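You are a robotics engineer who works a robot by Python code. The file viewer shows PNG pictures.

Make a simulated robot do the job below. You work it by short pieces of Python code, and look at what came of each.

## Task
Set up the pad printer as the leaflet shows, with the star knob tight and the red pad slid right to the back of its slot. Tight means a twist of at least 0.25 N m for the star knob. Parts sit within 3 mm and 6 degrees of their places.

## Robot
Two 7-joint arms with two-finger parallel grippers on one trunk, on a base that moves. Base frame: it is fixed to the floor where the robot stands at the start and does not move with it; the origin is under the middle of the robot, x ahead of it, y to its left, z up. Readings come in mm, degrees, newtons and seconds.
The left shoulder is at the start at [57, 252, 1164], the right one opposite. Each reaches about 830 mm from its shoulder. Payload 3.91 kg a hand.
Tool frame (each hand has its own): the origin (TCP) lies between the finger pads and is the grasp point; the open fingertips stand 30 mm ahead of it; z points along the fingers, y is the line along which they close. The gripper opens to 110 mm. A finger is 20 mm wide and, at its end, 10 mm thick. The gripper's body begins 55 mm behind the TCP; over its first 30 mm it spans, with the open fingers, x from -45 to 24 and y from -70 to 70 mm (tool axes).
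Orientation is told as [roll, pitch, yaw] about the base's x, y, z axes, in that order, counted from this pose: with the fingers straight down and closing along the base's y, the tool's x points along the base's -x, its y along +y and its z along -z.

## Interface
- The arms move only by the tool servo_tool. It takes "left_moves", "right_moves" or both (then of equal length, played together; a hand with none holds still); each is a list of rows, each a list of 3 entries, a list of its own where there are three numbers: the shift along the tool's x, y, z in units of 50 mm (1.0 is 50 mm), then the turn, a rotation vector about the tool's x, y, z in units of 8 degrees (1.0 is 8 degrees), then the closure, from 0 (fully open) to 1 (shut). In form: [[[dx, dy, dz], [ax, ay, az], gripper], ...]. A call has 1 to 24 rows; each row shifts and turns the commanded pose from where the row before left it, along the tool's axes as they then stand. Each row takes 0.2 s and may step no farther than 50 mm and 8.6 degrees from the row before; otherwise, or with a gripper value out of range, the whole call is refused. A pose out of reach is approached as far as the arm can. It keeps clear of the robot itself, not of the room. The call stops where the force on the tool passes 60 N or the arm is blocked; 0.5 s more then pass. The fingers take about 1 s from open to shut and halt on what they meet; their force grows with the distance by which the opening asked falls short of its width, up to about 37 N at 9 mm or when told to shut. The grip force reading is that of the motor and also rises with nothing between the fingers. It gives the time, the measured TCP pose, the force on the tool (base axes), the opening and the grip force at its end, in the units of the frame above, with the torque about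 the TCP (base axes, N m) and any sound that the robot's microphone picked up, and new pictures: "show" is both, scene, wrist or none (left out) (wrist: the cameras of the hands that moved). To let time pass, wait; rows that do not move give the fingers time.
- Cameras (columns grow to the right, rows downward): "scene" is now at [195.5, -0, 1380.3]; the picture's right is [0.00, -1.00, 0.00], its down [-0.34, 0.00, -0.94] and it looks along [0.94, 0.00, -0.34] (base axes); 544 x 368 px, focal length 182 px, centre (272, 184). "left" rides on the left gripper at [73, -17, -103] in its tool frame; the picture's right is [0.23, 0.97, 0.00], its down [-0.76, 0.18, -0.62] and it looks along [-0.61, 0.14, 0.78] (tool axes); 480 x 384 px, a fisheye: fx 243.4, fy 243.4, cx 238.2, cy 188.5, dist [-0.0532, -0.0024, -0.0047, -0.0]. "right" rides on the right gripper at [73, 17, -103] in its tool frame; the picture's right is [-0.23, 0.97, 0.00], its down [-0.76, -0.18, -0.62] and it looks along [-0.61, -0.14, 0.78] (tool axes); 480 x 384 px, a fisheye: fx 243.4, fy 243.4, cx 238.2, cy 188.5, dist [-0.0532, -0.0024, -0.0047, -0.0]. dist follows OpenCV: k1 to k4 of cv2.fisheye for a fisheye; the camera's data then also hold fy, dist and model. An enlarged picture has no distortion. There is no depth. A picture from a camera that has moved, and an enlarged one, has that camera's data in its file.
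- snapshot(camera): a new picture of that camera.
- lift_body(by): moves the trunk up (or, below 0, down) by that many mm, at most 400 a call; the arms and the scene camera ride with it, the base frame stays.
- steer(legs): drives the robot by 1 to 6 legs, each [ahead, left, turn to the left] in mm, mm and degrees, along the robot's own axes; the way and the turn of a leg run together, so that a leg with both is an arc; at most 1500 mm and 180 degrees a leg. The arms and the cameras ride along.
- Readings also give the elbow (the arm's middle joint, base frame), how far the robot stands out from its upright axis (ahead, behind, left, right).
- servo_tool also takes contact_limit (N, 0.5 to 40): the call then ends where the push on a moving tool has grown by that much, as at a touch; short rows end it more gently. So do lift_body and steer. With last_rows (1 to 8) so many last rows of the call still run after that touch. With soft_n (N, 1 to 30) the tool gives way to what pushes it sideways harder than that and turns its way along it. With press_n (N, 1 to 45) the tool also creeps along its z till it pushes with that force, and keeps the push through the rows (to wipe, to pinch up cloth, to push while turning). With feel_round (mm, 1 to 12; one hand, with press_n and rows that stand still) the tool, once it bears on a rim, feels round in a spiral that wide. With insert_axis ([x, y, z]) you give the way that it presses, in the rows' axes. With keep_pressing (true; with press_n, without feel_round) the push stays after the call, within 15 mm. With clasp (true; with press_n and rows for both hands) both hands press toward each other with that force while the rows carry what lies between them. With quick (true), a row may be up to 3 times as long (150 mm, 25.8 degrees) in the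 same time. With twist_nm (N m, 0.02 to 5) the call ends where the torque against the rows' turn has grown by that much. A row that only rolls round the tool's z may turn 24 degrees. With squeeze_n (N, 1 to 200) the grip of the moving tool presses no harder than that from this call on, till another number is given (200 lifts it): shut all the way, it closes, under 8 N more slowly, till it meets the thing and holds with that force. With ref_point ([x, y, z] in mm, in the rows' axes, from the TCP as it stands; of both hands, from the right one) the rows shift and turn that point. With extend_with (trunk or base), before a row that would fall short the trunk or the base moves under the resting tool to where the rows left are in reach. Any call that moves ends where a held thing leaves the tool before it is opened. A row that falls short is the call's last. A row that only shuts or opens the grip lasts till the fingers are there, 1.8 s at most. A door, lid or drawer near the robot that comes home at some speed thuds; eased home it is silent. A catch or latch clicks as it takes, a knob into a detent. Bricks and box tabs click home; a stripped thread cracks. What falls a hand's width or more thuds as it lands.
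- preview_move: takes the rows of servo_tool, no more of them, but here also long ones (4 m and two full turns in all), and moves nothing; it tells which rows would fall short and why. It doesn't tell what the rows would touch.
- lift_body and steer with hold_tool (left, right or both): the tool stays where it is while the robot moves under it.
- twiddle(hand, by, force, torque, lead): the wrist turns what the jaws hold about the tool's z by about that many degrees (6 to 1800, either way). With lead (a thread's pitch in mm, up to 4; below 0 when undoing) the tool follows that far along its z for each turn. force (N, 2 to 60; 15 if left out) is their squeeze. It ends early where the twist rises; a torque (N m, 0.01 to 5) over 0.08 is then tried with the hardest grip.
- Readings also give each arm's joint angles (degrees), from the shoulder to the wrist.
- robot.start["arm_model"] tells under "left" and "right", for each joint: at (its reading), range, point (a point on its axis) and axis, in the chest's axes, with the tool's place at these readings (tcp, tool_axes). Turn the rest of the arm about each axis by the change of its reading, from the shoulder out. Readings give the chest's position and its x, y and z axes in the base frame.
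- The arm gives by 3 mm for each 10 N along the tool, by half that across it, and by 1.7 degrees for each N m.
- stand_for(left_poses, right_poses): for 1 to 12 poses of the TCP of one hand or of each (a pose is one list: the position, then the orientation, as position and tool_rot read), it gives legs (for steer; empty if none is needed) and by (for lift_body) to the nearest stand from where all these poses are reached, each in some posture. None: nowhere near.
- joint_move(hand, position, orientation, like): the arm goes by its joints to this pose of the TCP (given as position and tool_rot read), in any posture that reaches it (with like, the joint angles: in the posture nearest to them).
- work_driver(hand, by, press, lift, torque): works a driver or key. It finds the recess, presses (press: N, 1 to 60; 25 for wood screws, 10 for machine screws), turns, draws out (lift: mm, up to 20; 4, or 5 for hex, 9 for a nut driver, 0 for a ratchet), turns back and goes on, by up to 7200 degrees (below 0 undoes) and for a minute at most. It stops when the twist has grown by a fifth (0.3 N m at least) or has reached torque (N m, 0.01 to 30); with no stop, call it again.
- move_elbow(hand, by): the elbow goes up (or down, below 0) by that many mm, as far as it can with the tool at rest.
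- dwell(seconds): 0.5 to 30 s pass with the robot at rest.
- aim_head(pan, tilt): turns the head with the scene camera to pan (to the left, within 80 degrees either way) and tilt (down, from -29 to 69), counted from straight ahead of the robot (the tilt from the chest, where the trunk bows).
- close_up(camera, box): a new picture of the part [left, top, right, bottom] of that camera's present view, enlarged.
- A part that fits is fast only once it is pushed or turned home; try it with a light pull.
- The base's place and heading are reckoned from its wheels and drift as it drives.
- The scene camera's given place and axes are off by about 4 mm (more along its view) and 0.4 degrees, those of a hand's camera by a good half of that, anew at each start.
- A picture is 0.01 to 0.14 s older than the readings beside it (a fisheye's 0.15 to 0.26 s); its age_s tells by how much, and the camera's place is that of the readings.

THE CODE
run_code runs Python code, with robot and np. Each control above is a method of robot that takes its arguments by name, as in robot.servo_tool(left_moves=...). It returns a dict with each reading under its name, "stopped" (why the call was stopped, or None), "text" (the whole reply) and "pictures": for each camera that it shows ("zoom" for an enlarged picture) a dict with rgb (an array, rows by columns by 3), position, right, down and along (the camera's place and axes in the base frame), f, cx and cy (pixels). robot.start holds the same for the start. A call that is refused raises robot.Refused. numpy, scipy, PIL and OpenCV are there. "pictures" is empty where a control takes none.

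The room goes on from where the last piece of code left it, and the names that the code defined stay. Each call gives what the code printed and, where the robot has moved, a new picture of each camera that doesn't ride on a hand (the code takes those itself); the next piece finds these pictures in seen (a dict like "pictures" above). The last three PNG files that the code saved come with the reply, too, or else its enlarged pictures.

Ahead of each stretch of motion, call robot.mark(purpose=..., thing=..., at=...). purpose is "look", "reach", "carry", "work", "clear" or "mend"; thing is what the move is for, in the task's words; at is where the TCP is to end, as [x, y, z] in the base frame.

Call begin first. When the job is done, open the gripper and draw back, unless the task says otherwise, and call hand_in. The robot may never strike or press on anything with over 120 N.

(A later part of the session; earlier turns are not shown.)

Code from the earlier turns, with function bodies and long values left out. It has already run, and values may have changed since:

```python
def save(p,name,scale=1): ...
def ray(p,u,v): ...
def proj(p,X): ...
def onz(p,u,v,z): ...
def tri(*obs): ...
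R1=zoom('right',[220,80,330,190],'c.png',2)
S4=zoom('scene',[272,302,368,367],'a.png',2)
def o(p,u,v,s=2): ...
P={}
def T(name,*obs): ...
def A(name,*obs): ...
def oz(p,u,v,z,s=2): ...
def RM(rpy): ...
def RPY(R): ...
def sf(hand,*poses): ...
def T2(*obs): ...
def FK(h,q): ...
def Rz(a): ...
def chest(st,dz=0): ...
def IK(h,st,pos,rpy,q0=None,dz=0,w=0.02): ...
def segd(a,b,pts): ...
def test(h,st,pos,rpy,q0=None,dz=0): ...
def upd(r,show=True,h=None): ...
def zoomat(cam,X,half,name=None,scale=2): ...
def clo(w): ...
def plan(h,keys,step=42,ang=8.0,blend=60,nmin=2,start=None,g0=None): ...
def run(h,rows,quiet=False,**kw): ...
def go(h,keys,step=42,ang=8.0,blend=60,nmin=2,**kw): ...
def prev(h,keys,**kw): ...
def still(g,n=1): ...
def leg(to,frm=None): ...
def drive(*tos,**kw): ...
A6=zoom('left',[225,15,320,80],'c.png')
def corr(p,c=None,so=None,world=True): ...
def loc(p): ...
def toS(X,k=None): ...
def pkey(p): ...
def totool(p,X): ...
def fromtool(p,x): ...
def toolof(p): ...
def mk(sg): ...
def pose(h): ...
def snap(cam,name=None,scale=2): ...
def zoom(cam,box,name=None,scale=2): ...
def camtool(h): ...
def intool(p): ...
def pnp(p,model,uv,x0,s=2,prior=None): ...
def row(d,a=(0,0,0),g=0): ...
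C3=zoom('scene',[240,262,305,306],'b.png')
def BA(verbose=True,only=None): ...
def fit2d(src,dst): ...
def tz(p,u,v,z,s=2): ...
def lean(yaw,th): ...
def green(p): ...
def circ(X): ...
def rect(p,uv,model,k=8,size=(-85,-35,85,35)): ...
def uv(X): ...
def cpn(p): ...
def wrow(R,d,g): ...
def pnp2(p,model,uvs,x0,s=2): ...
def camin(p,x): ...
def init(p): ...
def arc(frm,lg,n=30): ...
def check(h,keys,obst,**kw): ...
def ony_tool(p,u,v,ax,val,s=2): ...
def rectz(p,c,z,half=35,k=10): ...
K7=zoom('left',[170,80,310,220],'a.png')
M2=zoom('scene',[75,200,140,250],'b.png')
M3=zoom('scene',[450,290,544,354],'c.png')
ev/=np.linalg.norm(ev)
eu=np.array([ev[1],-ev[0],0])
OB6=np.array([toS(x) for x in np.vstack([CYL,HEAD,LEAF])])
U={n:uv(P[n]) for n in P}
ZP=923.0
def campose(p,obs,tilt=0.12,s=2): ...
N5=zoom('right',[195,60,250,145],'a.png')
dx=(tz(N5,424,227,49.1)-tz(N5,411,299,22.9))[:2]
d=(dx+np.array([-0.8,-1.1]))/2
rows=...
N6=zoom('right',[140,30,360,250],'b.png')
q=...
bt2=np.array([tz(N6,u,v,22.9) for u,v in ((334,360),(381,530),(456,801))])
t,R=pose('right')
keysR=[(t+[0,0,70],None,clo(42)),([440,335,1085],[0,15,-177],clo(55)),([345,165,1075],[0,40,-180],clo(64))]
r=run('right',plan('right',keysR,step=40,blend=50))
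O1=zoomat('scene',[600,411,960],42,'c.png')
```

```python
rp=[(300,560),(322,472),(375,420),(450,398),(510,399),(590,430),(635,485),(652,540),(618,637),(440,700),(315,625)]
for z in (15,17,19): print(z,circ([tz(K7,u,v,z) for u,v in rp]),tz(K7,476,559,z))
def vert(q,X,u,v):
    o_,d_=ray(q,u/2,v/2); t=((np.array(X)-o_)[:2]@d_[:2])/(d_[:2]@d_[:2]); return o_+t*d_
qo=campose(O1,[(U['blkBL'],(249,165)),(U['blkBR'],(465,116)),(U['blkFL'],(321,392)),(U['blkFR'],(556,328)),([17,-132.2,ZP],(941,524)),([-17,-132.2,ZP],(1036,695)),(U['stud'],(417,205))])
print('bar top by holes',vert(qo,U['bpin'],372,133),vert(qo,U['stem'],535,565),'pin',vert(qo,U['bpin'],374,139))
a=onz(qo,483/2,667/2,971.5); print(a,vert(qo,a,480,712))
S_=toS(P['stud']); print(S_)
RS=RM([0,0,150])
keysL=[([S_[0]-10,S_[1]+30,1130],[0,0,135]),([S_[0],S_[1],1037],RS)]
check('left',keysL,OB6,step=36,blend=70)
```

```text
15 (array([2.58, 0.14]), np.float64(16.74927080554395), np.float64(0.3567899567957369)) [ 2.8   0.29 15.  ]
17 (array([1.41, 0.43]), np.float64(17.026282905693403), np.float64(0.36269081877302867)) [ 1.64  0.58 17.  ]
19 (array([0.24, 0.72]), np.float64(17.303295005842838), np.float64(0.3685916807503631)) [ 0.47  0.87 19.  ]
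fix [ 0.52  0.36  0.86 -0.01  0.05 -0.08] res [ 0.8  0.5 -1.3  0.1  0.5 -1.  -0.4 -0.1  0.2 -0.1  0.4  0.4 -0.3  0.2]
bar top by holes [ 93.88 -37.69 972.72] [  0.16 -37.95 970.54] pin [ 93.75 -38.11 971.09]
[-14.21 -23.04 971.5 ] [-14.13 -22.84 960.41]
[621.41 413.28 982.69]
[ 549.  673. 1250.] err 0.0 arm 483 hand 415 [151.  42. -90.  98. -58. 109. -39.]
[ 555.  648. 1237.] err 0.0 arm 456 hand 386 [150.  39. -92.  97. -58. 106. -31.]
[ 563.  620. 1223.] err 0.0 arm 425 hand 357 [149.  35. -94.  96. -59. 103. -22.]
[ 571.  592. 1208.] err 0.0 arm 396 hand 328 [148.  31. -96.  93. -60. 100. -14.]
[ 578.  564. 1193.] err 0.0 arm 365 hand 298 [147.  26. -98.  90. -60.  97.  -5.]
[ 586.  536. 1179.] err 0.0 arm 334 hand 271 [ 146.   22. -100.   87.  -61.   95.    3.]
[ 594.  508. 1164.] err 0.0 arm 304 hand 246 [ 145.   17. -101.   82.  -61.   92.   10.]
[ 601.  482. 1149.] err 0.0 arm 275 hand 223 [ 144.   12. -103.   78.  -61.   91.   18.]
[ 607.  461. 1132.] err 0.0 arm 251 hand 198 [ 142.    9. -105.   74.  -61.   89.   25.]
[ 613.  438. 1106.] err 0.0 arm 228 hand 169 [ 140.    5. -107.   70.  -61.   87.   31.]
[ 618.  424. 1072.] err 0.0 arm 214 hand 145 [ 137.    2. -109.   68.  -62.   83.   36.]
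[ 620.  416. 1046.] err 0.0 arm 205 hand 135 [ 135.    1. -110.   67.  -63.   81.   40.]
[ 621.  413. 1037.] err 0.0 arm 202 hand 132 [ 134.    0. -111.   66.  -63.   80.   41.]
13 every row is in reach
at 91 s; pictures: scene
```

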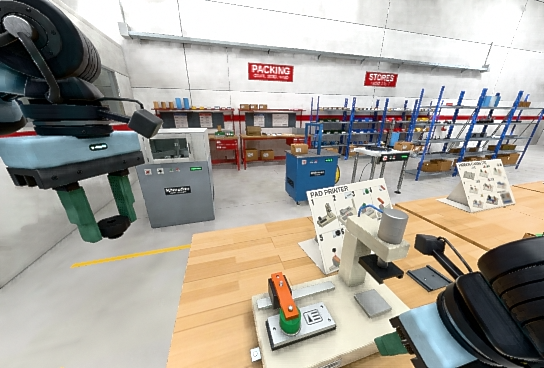

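```python
KT=np.array([1.5,0.5,17.0])
tg=S_-RS@KT
keysL=[([tg[0]-10,tg[1]+30,1130],[0,0,135]),([tg[0],tg[1],1036],RS)]
robot.mark(purpose='carry',thing='star knob',at=[float(tg[0]),float(tg[1]),1018])
r=run('left',plan('left',keysL,step=36,blend=70)+still(1,3))
Q0=snap('left','a.png')
Q1=zoom('left',[120,40,360,250],'b.png'); print(Q1['tool'][0],RPY(Q1['tool'][1]))
Q2=zoomat('scene',[615,412,990],36,'c.png')
```

```text
t: 95.5
left_position: [620.1, 415.7, 1034.7]
left_tool_rot: [-0.2, 0.1, 149.7]
left_contact_force: [-0.3, 0.1, -0.1]
left_mean force: [-0.24, 0.22, -0.41]
left_torque: [0.01, 0.01, 0.01]
left_gripper_width: 38.7
left_gripper_force: 37.1
left_joint angles: [133.2, 0.8, -109.9, 67.2, -64.8, 80.4, 42.0]
left_elbow: [500.3, 695.8, 1262.4]
left joints allow a turn about the tool's z of: [210.0, -140.0]
robot x, y, heading: [87.8, 548.7, -11.4]
chest position: [126.0, 539.5, 1170.2]
[ 619.41  416.23 1035.57] [ -0.12   0.15 149.73]
at 96 s; pictures: scene, a.png, b.png, c.png
```

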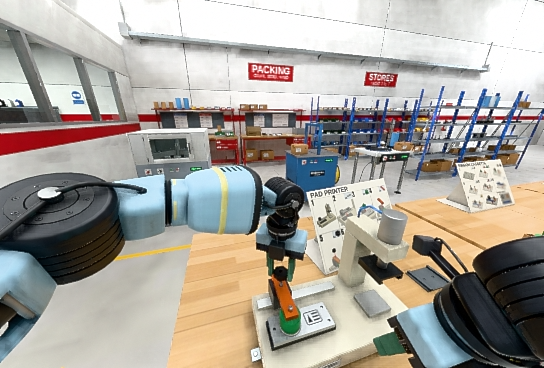

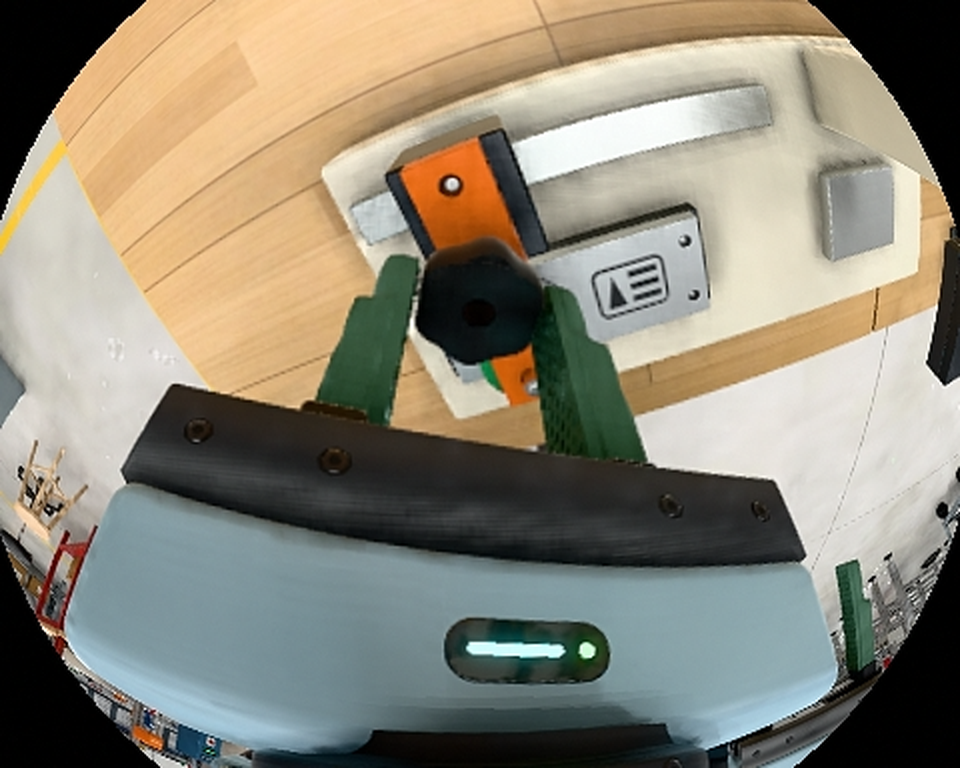

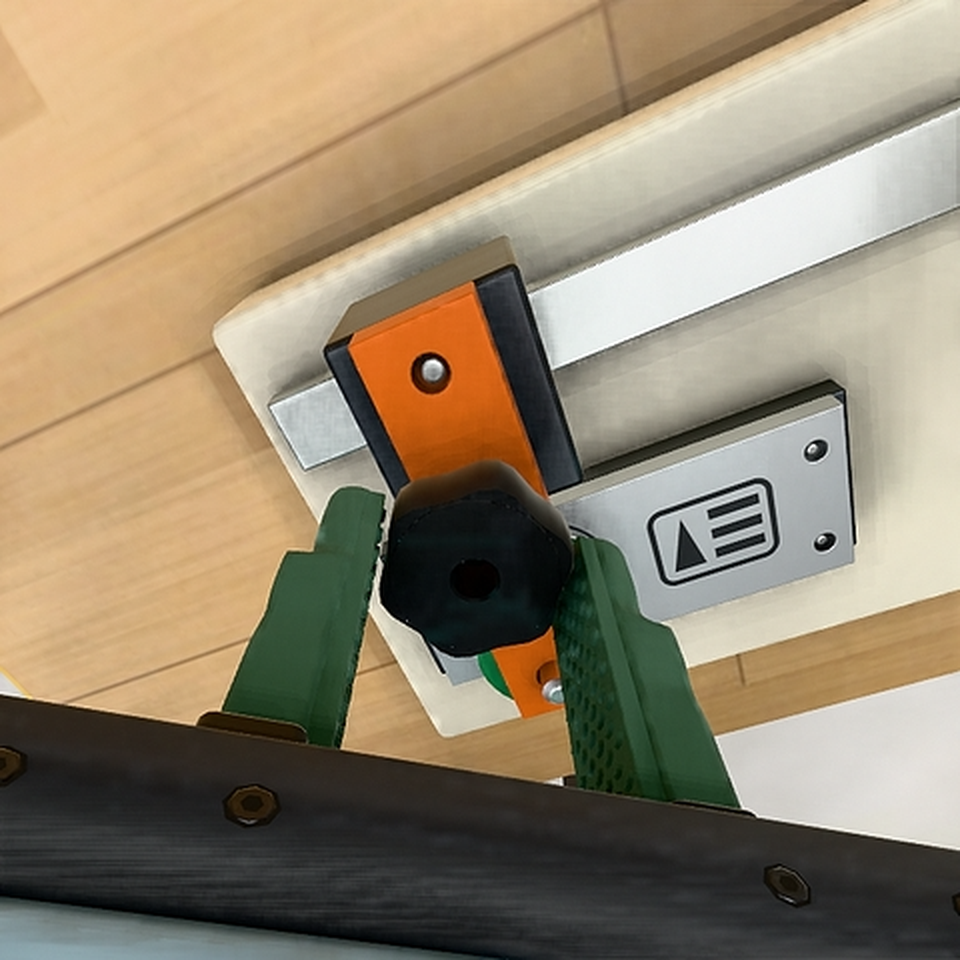

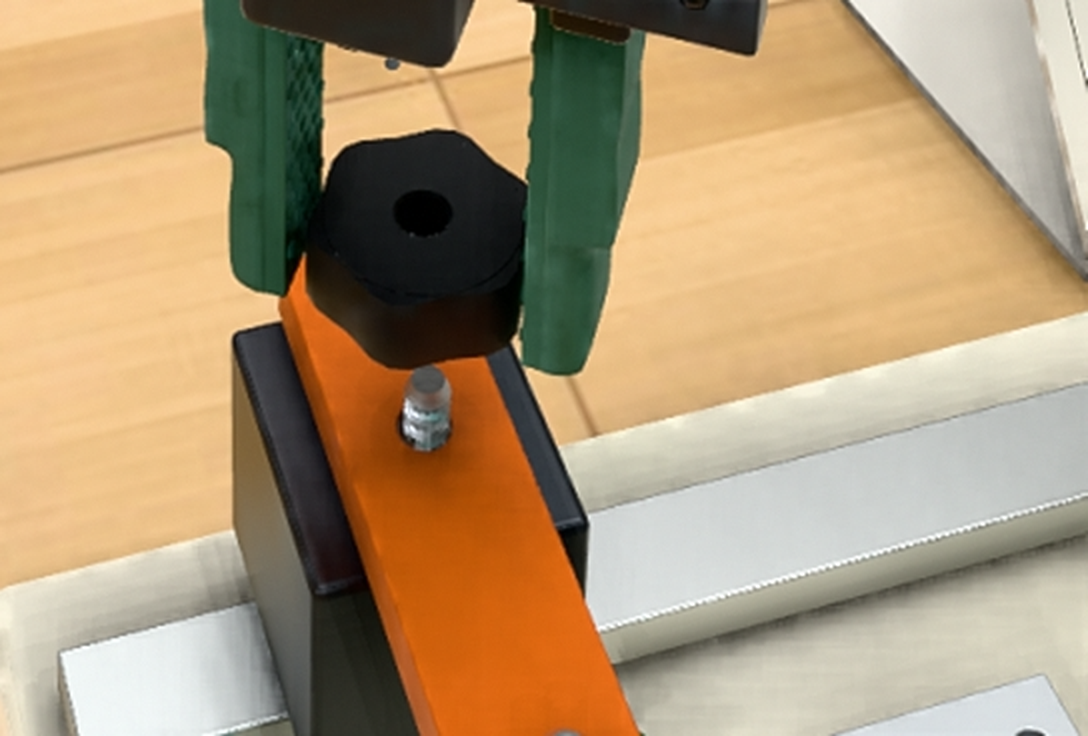

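```python
q=campose(Q1,[(U['blkBL'],(326,346)),(U['blkBR'],(516,265)),(U['blkFR'],(583,480)),([17,-132.2,ZP],(815,450)),([-17,-132.2,ZP],(825,541)),([-28.5,-141.2,ZP],(853,562)),(U['bpin'],(432,370))])
qs=campose(Q2,[(U['blkBL'],(233,336)),(U['blkFL'],(313,594)),(U['blkFR'],(588,525)),(U['stud'],(427,380))])
X,e=tri((q,475/2,579/2),(qs,423/2,213/2)); print('knob top',X,e,'in tool',totool(q,X),'stud',U['stud'],totool(q,U['stud']))
print('by KT',fromtool(q,KT),RPY(q['tool'][1]))
```

```text
fix [ 0.19 -0.43 -0.12  0.03  0.03  0.23] res [-0.7  1.2 -0.2  0.2 -0.2 -0.   0.2  0.1 -0.6  0.4  0.3 -0.3  1.1 -1.6]
fix [ 1.22 -2.07 -1.66 -0.03 -0.04  0.3 ] res [ 0.4 -1.   0.9  0.7 -0.6 -0.3 -0.7  0.5]
knob top [  66.08  -37.03 1019.58] [0.1, 0.1] in tool [ 2.43  0.24 15.92] stud [ 65.91 -37.92 982.69] [ 2.72  1.17 52.82]
by KT [  65.17  -36.72 1018.5 ] [ -0.14   0.11 145.57]
at 96 s; pictures: none, as the robot has not moved
```

```python
rows=[row([0.7,0.8,4],g=1),row([0,0,4],g=1),row([0,0,3.5],g=1)]+[row([0,0,2],g=1)]*7+still(1,1)
r=run('left',rows,contact_limit=4)
Q3=zoom('left',[120,40,360,250],'b.png'); print(Q3['tool'][0],RPY(Q3['tool'][1]))
Q4=zoomat('scene',[615,412,990],36,'c.png')
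```

```text
t: 97.7
left_position: [619.7, 415.1, 1015.9]
left_tool_rot: [-0.2, 0.1, 149.7]
left_contact_force: [-0.2, -0.7, 0.3]
left_torque: [0.02, 0.04, -0.02]
left_gripper_width: 38.7
left_gripper_force: 36.7
left_joint angles: [131.6, 0.6, -110.6, 67.6, -65.9, 78.8, 42.5]
left_elbow: [502.4, 695.7, 1251.7]
left joints allow a turn about the tool's z of: [210.0, -140.0]
robot x, y, heading: [87.8, 548.7, -11.4]
chest position: [125.9, 539.4, 1170.1]
stopped in row 8 (left hand): the force on the tool changed by as much as was asked; the commanded pose now lies on the row's line, as far along as the tool got
[ 618.68  413.26 1015.91] [ -0.17   0.19 149.81]
at 98 s; pictures: scene, b.png, c.png
```

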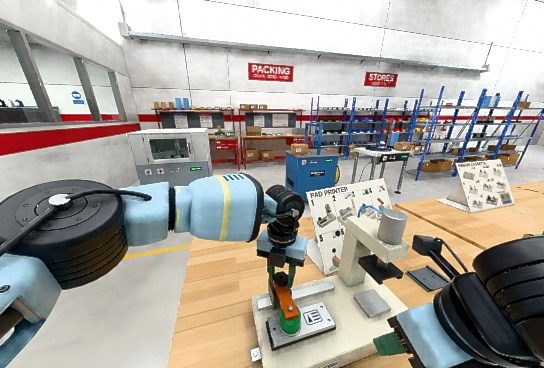

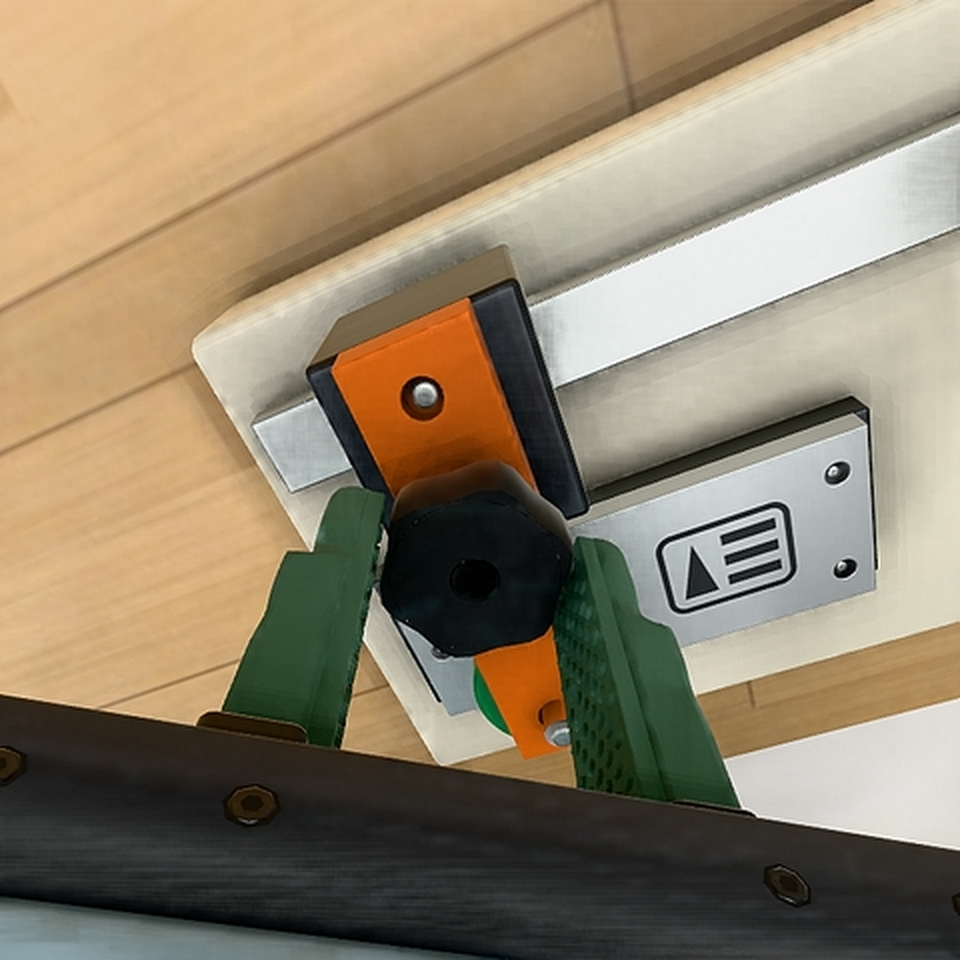

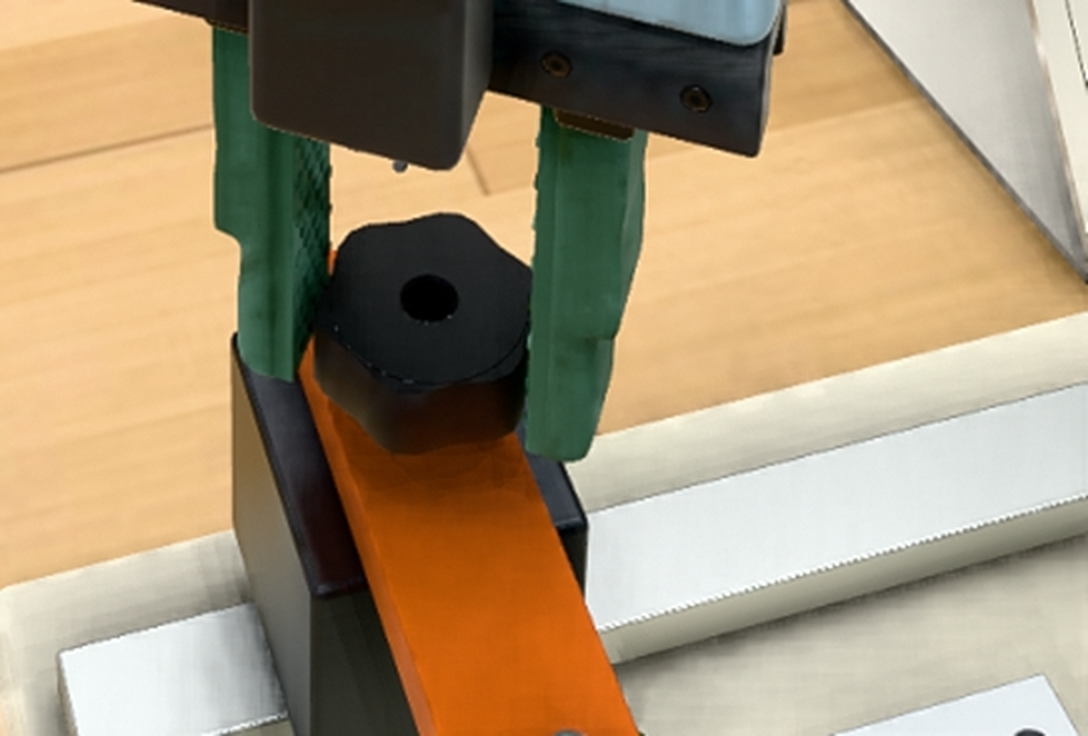

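```python
robot.mark(purpose='work',thing='star knob',at=[619.5,414.5,1009.5])
rows=[row([0,0,0],[0,0,a],1) for a in (10,20,23,23,23,23,23,18,8)]+still(1,1)
r=run('left',rows,press_n=4,twist_nm=0.15)
Q5=zoom('left',[120,40,360,250],'b.png'); print(Q5['tool'][0],RPY(Q5['tool'][1]))
Q6=zoomat('scene',[615,412,990],36,'c.png')
```

```text
t: 100.4
left_position: [622.0, 412.4, 1014.8]
left_tool_rot: [-0.2, -0.4, -21.0]
left_contact_force: [6.2, -6.0, 3.2]
left_torque: [-0.23, -0.09, 0.03]
left_gripper_width: 38.7
left_gripper_force: 37.1
left_joint angles: [122.7, 2.5, -96.0, 66.8, -80.2, 87.8, -126.0]
left_elbow: [511.0, 703.1, 1209.9]
left joints allow a turn about the tool's z of: [40.0, -310.0]
robot x, y, heading: [87.8, 548.7, -11.4]
chest position: [126.8, 538.4, 1170.4]
[ 621.84  412.82 1016.43] [ -0.1   -0.43 -20.92]
at 100 s; pictures: scene, b.png, c.png
```

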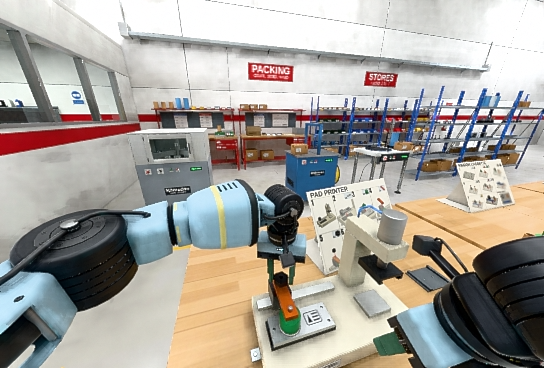

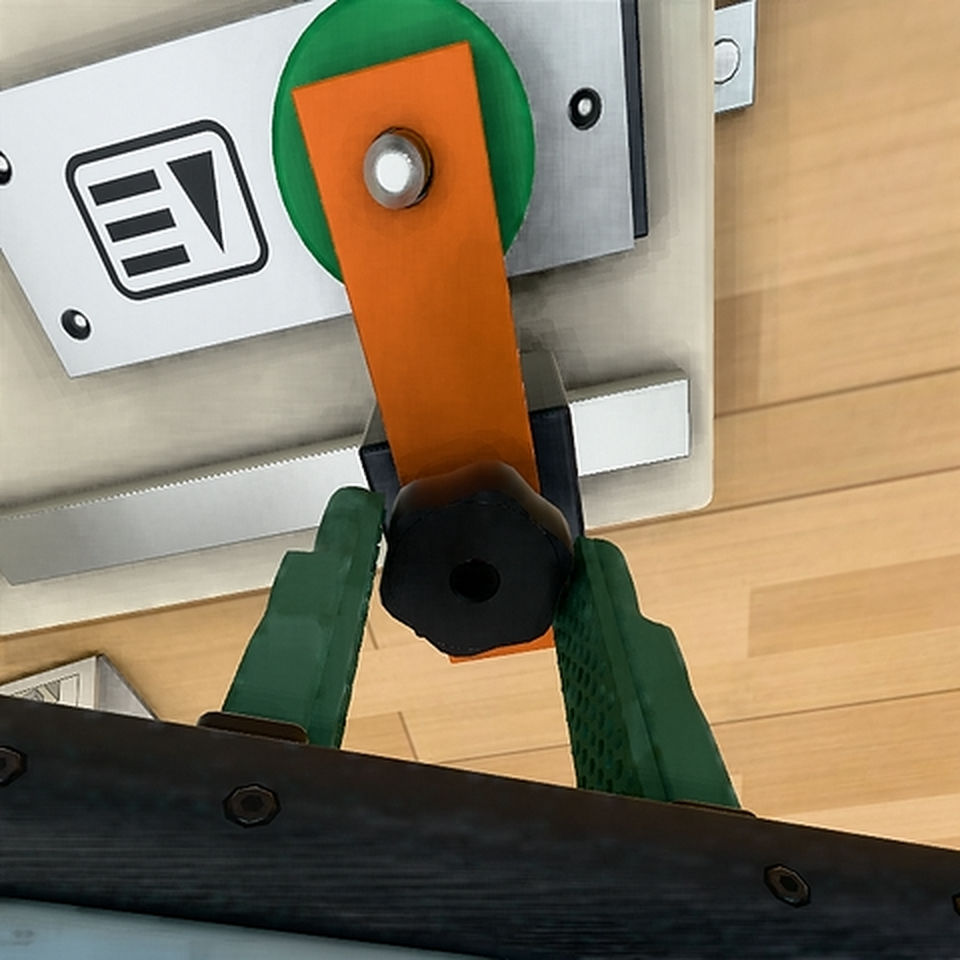

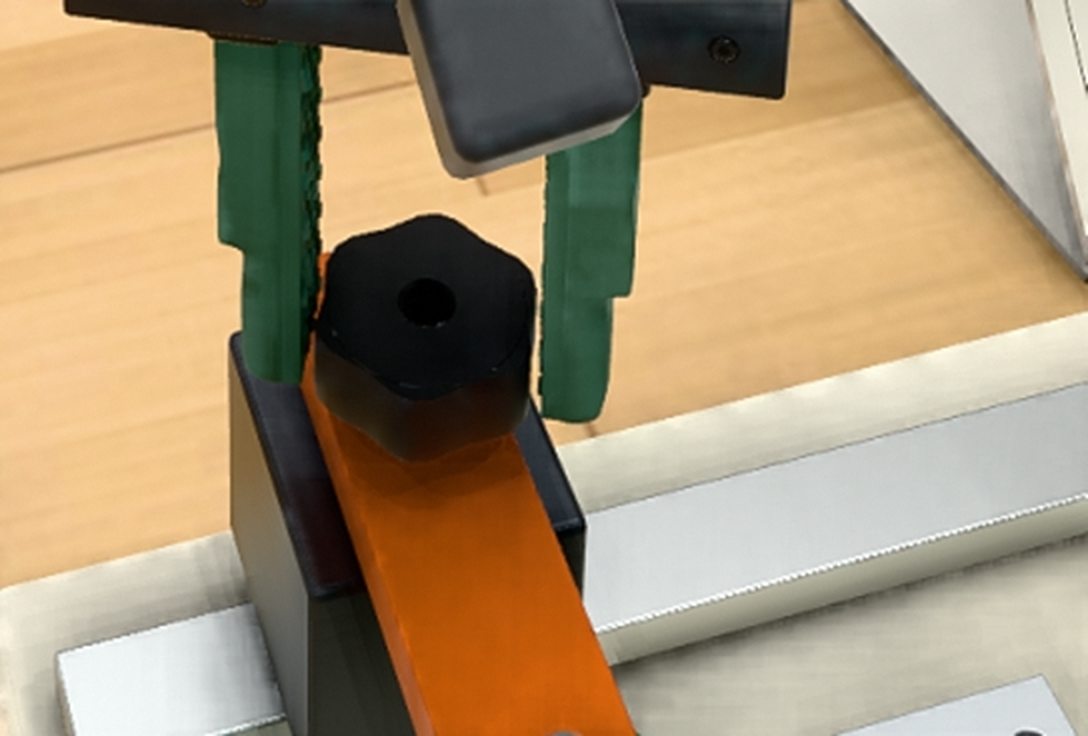

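```python
t,R=pose('left')
r=run('left',[wrow(R,[1.3,-1.0,0],1)],quiet=True); print(r['left_position'],r['left_contact_force'])
r=upd(robot.twiddle(hand='left',by=900,force=15,torque=0.35,lead=1.25),True,'left')
Q7=zoom('left',[120,40,360,250],'b.png'); print(Q7['tool'][0],RPY(Q7['tool'][1]))
Q8=zoomat('scene',[615,412,990],36,'c.png')
```

```text
[622.0, 412.4, 1014.8] [3.4, -3.6, 2.6]
t: 160.0
left_position: [620.9, 413.0, 1011.7]
left_tool_rot: [0.0, -0.1, -21.6]
left_contact_force: [-1.0, 0.3, 0.1]
left_mean force: [0.07, -0.07, 0.06]
left_torque: [0.01, -0.03, 0.02]
left_gripper_width: 60.1
left_gripper_force: 0.1
left_joint angles: [116.2, 2.5, -86.1, 66.8, -89.7, 94.4, -126.0]
left_elbow: [514.8, 702.7, 1178.4]
robot x, y, heading: [87.8, 548.7, -11.4]
chest position: [125.3, 539.0, 1171.2]
fingers rolled: 900.0
strokes: 6
[ 621.75  412.66 1012.74] [  0.02  -0.18 -21.7 ]
at 160 s; pictures: scene, b.png, c.png
```

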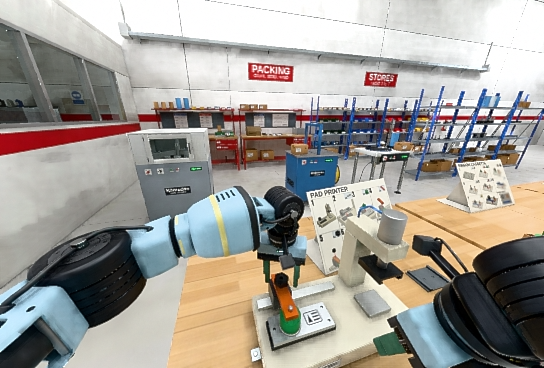

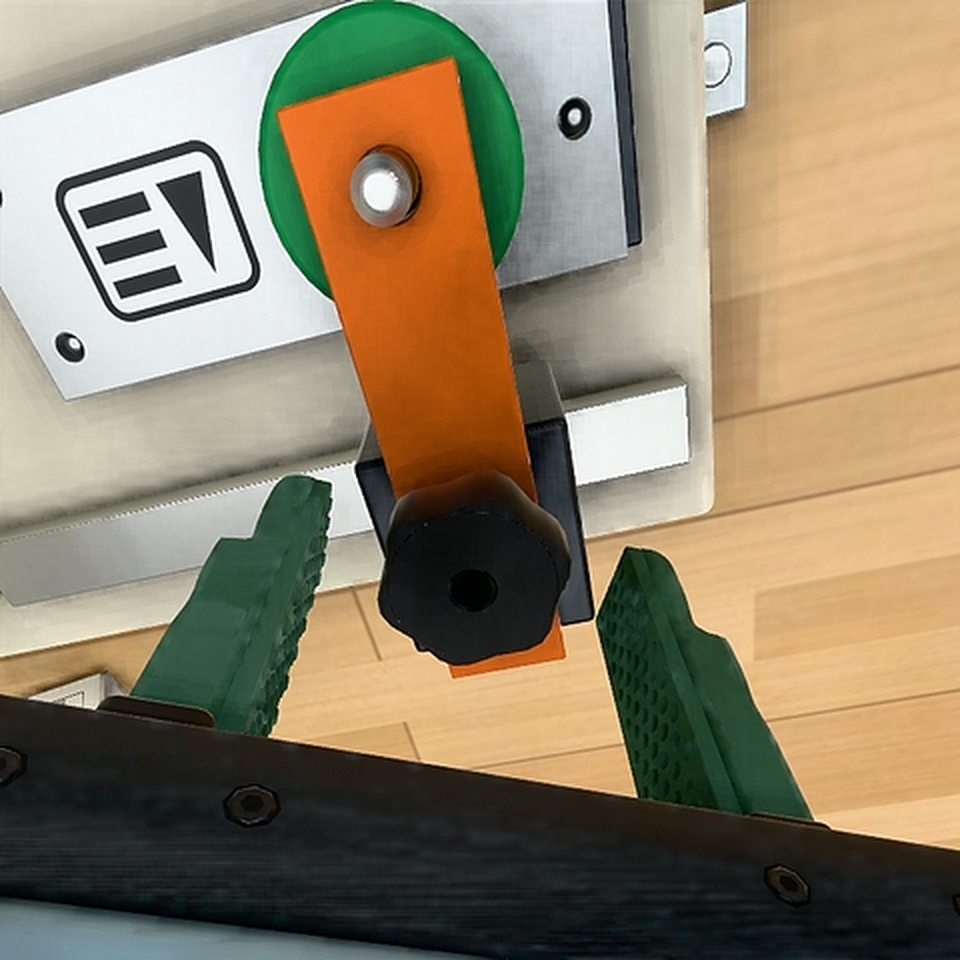

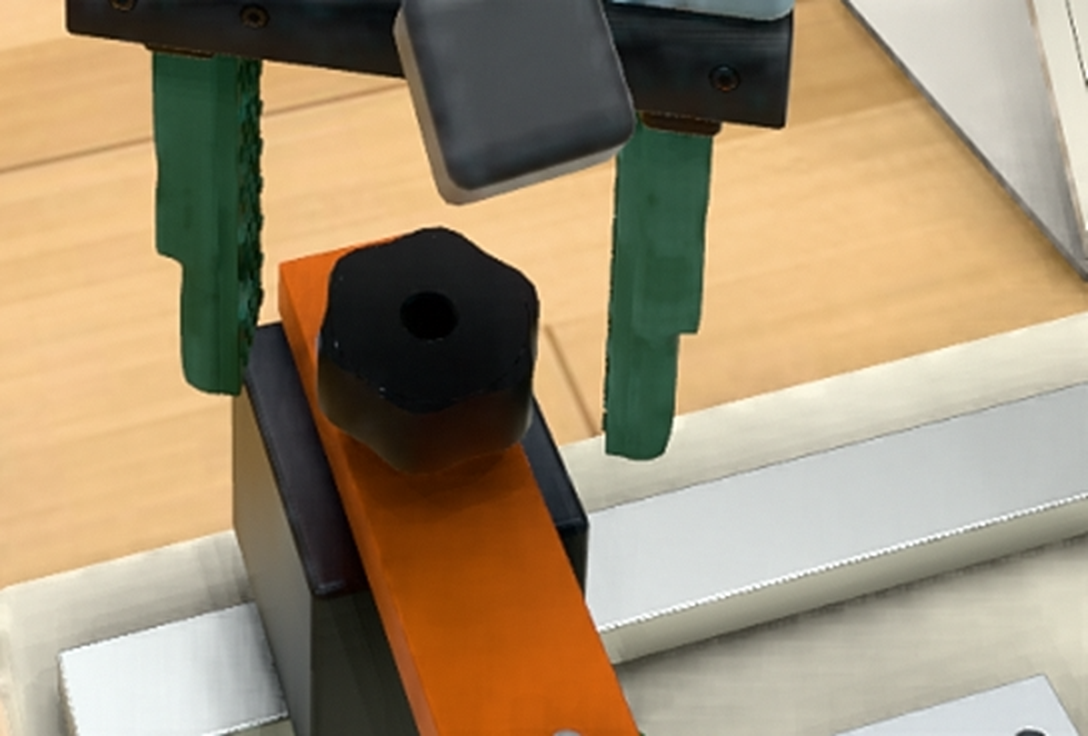

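```python
r=upd(robot.twiddle(hand='left',by=1500,force=15,torque=0.35,lead=1.4),True,'left')
Q9=zoom('left',[120,40,360,250],'b.png'); print(Q9['tool'][0],RPY(Q9['tool'][1]))
Q10=zoomat('scene',[615,412,990],36,'c.png')
```

```text
t: 204.9
left_position: [621.9, 413.3, 1012.3]
left_tool_rot: [-0.2, 0.3, 108.3]
left_contact_force: [0.1, 0.5, 0.7]
left_mean force: [-0.16, -0.14, -0.01]
left_torque: [0.0, 0.02, -0.04]
left_gripper_width: 60.2
left_gripper_force: 0.1
left_joint angles: [115.1, 2.6, -84.3, 67.2, -91.5, 95.4, 4.1]
left_elbow: [517.7, 703.5, 1172.2]
robot x, y, heading: [87.8, 548.7, -11.4]
chest position: [125.3, 539.0, 1171.2]
fingers rolled: 383.0
strokes: 5
stopped: the twist at the wrist rose to the torque asked for
[ 621.49  413.89 1011.71] [ -0.22   0.17 108.28]
at 205 s; pictures: scene, b.png, c.png
```

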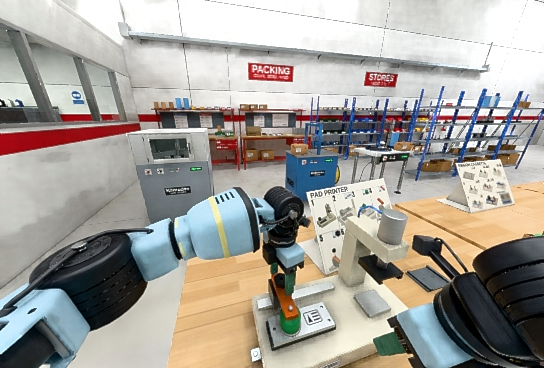

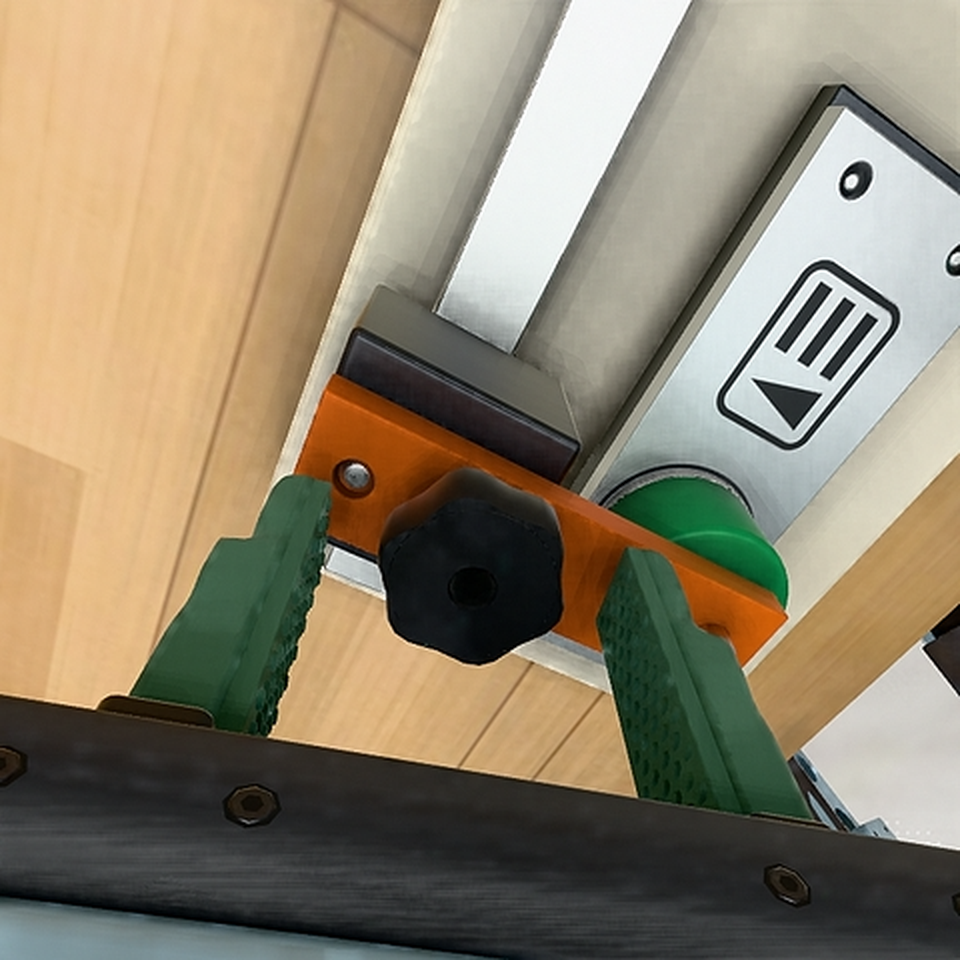

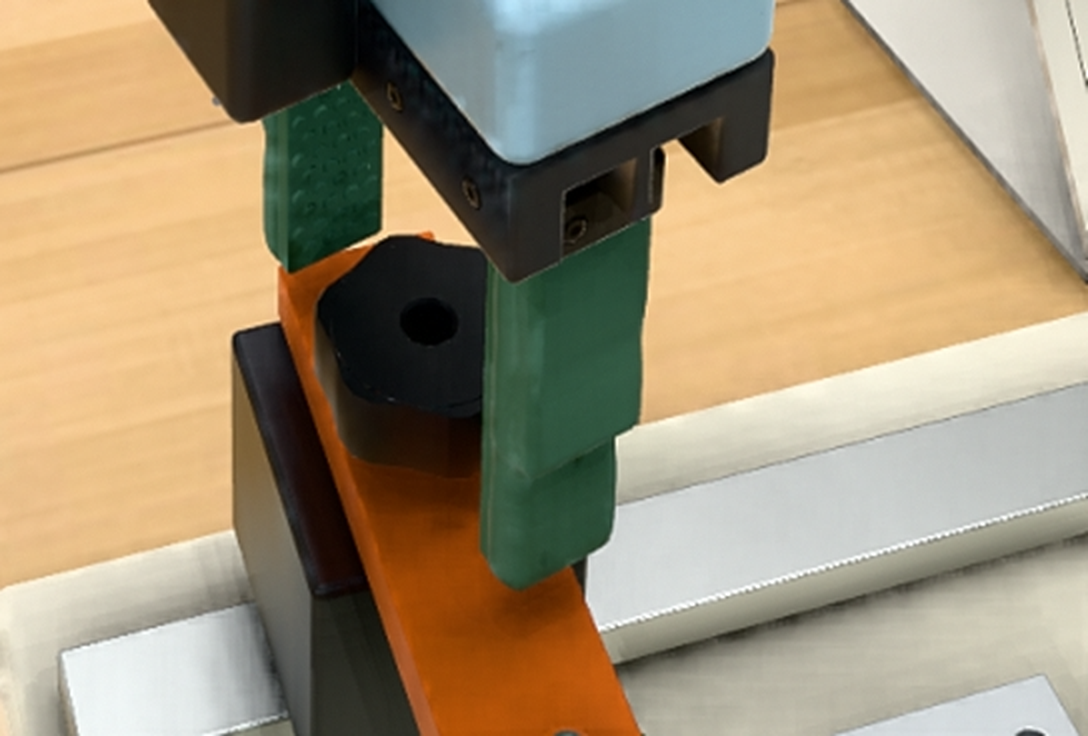

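```python
qm=loc(M2); top=vert(qm,np.array([545.3,684.8,0])+RM([0,0,64.7])@KT,595,306); print(top)
best=min(((np.mean([ (np.hypot(*(onz(qm,u/2,v/2,top[2]-h)-top)[:2])-rr_)**2 for u,v in ((547,550),(565,567),(600,572),(650,566),(700,551),(745,528),(772,503),(780,483))]),h,rr_) for h in np.arange(17,27,.25) for rr_ in np.arange(7,12,.25))); print('knob height, hub radius',best)
qs=campose(Q10,[(U['blkBL'],(233,336)),(U['blkFL'],(313,594))],tilt=0.05) if False else campose(Q2,[(U['blkBL'],(233,336)),(U['blkFL'],(313,594)),(U['blkFR'],(588,525)),(U['stud'],(427,380))])
print('knob top now',vert(qs,U['stud'],429,321))
R1_=snap('right','a.png')
R2_=zoomat('right',[621,413,980],30,'b.png')
```

```text
[ 544.2   683.67 1239.78]
knob height, hub radius (np.float64(0.051450452879613), np.float64(24.0), np.float64(8.75))
fix [ 1.22 -2.07 -1.66 -0.03 -0.04  0.3 ] res [ 0.4 -1.   0.9  0.7 -0.6 -0.3 -0.7  0.5]
knob top now [ 65.78 -38.27 996.11]
at 205 s; pictures: a.png, b.png
```

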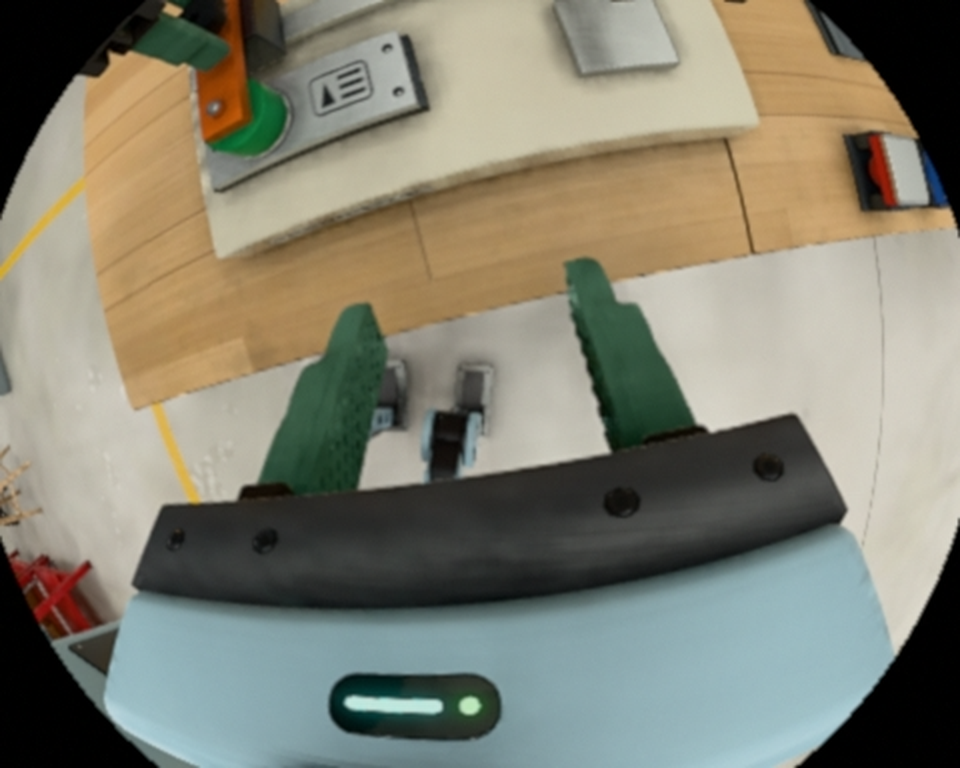

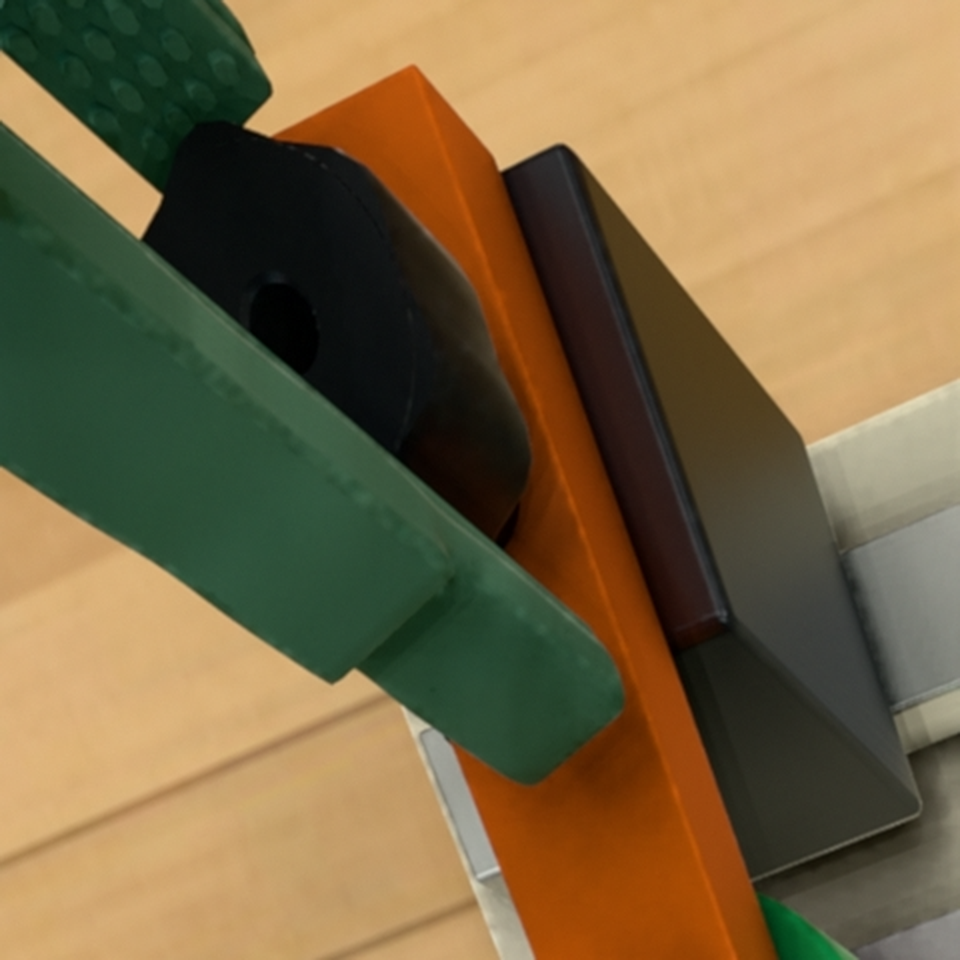

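```python
pc=(P['padFL']+P['padFR']+P['padBL']+P['padBR'])/4
pu=(P['padBL']+P['padBR']-P['padFL']-P['padFR']); pu[2]=0; pu/=np.linalg.norm(pu); pv=np.array([-pu[1],pu[0],0]); print(pc,np.degrees(np.arctan2(pu[1],pu[0])))
def inframe(q,org,u_,v_):
    M=np.array([u_,v_,[0,0,1]]); q=dict(q); q['position']=M@(q['position']-org)
    for k in ('right','down','along'): q[k]=M@q[k]
    return q
qM,qS,qA,qR=[inframe(cpn(p),pc,pu,pv) for p in (M3,S4,A6,R1)]
def onp(q,u,v,ax,val): o_,d_=ray(q,u/2,v/2); return o_+d_*(val-o_[ax])/d_[ax]
print('plate side bottom',onp(qM,503,483,1,25.85),onp(qM,186,236,1,25.85))
print('end L top',tri((qM,548/2,481/2),(qS,204/2,439/2),(qA,785/2,486/2)),'end L bot',tri((qM,544/2,495/2),(qS,206/2,453/2)))
print('end R top',tri((qM,695/2,417/2),(qS,431/2,417/2),(qA,578/2,448/2)))
print('red FL bot',tri((qM,510/2,561/2),(qS,215/2,522/2)),'red FR bot',tri((qM,628/2,510/2),(qS,406/2,500/2)))
print('red BL bot',onp(qM,155,279,1,21))
print('support top FL',tri((qM,566/2,575/2),(qS,241/2,547/2)),'FR',tri((qM,660/2,533/2),(qS,396/2,532/2)))
sc_=(P['slotFLtop']+P['slotFRtop'])/2; print(sc_,uv(sc_),np.linalg.norm(P['slotFLtop']-P['slotFRtop']),uv(P['slotBRtop']),uv(P['slotFRtop']),uv(P['slotFLtop']))
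qC=inframe(cpn(C3),sc_,eu,ev)
for n,(u,v) in dict(TL=(272,471),TR=(797,428),roofL=(273,517),roofR=(796,473),inL=(331,514),inR=(740,480),lipL=(333,562),lipR=(738,530),botL=(275,580),botR=(796,536),lipendL=(358,573),lipendR=(713,545),lipinL=(371,530),lipinR=(694,505)).items(): print(n,onp(qC,u,v,0,0))
T1=zoom('scene',[350,245,415,290],'a.png'); T2_=zoomat('right',[487,-73,895],32,'b.png')
```

```text
[490.96 -63.62 912.11] 5.002934785078363
plate side bottom [-25.7   25.85  -6.34] [26.58 25.85 -6.28]
end L top (array([-29.63,  23.  ,  -1.23]), [0.3, 0.2, 0.1]) end L bot (array([-29.88,  22.43,  -5.21]), [0.2, 0.2])
end R top (array([-29.93, -22.95,  -1.43]), [0.3, 0.1, 0.2])
red FL bot (array([-30.18,  19.92, -26.53]), [0.3, 0.3]) red FR bot (array([-29.5 , -19.79, -28.67]), [0.3, 0.3])
red BL bot [ 29.35  21.   -25.99]
support top FL (array([-35.86,  15.83, -23.82]), [0.6, 0.6]) FR (array([-35.44, -15.88, -25.74]), [0.4, 0.4])
[ 546.55  184.53 1035.61] [ -32.05 -275.9  1035.61] 67.15333078243532 [  37.93 -309.54 1035.59] [ -32.1  -309.48 1035.64] [ -31.99 -242.32 1035.57]
TL [ 0.   33.75 -0.04]
TR [  0.   -33.64  -0.  ]
roofL [ 0.   33.87 -7.97]
roofR [  0.   -33.73  -7.84]
inL [ 0.   26.47 -8.28]
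inR [  0.   -26.41  -8.26]
lipL [  0.    26.42 -16.71]
lipR [  0.   -26.33 -17.08]
botL [  0.    33.95 -19.02]
botR [  0.   -34.04 -19.02]
lipendL [  0.    23.25 -19.02]
lipendR [  0.   -23.08 -19.38]
lipinL [  0.    21.42 -11.65]
lipinR [  0.   -20.46 -11.99]
at 205 s; pictures: a.png, b.png
```

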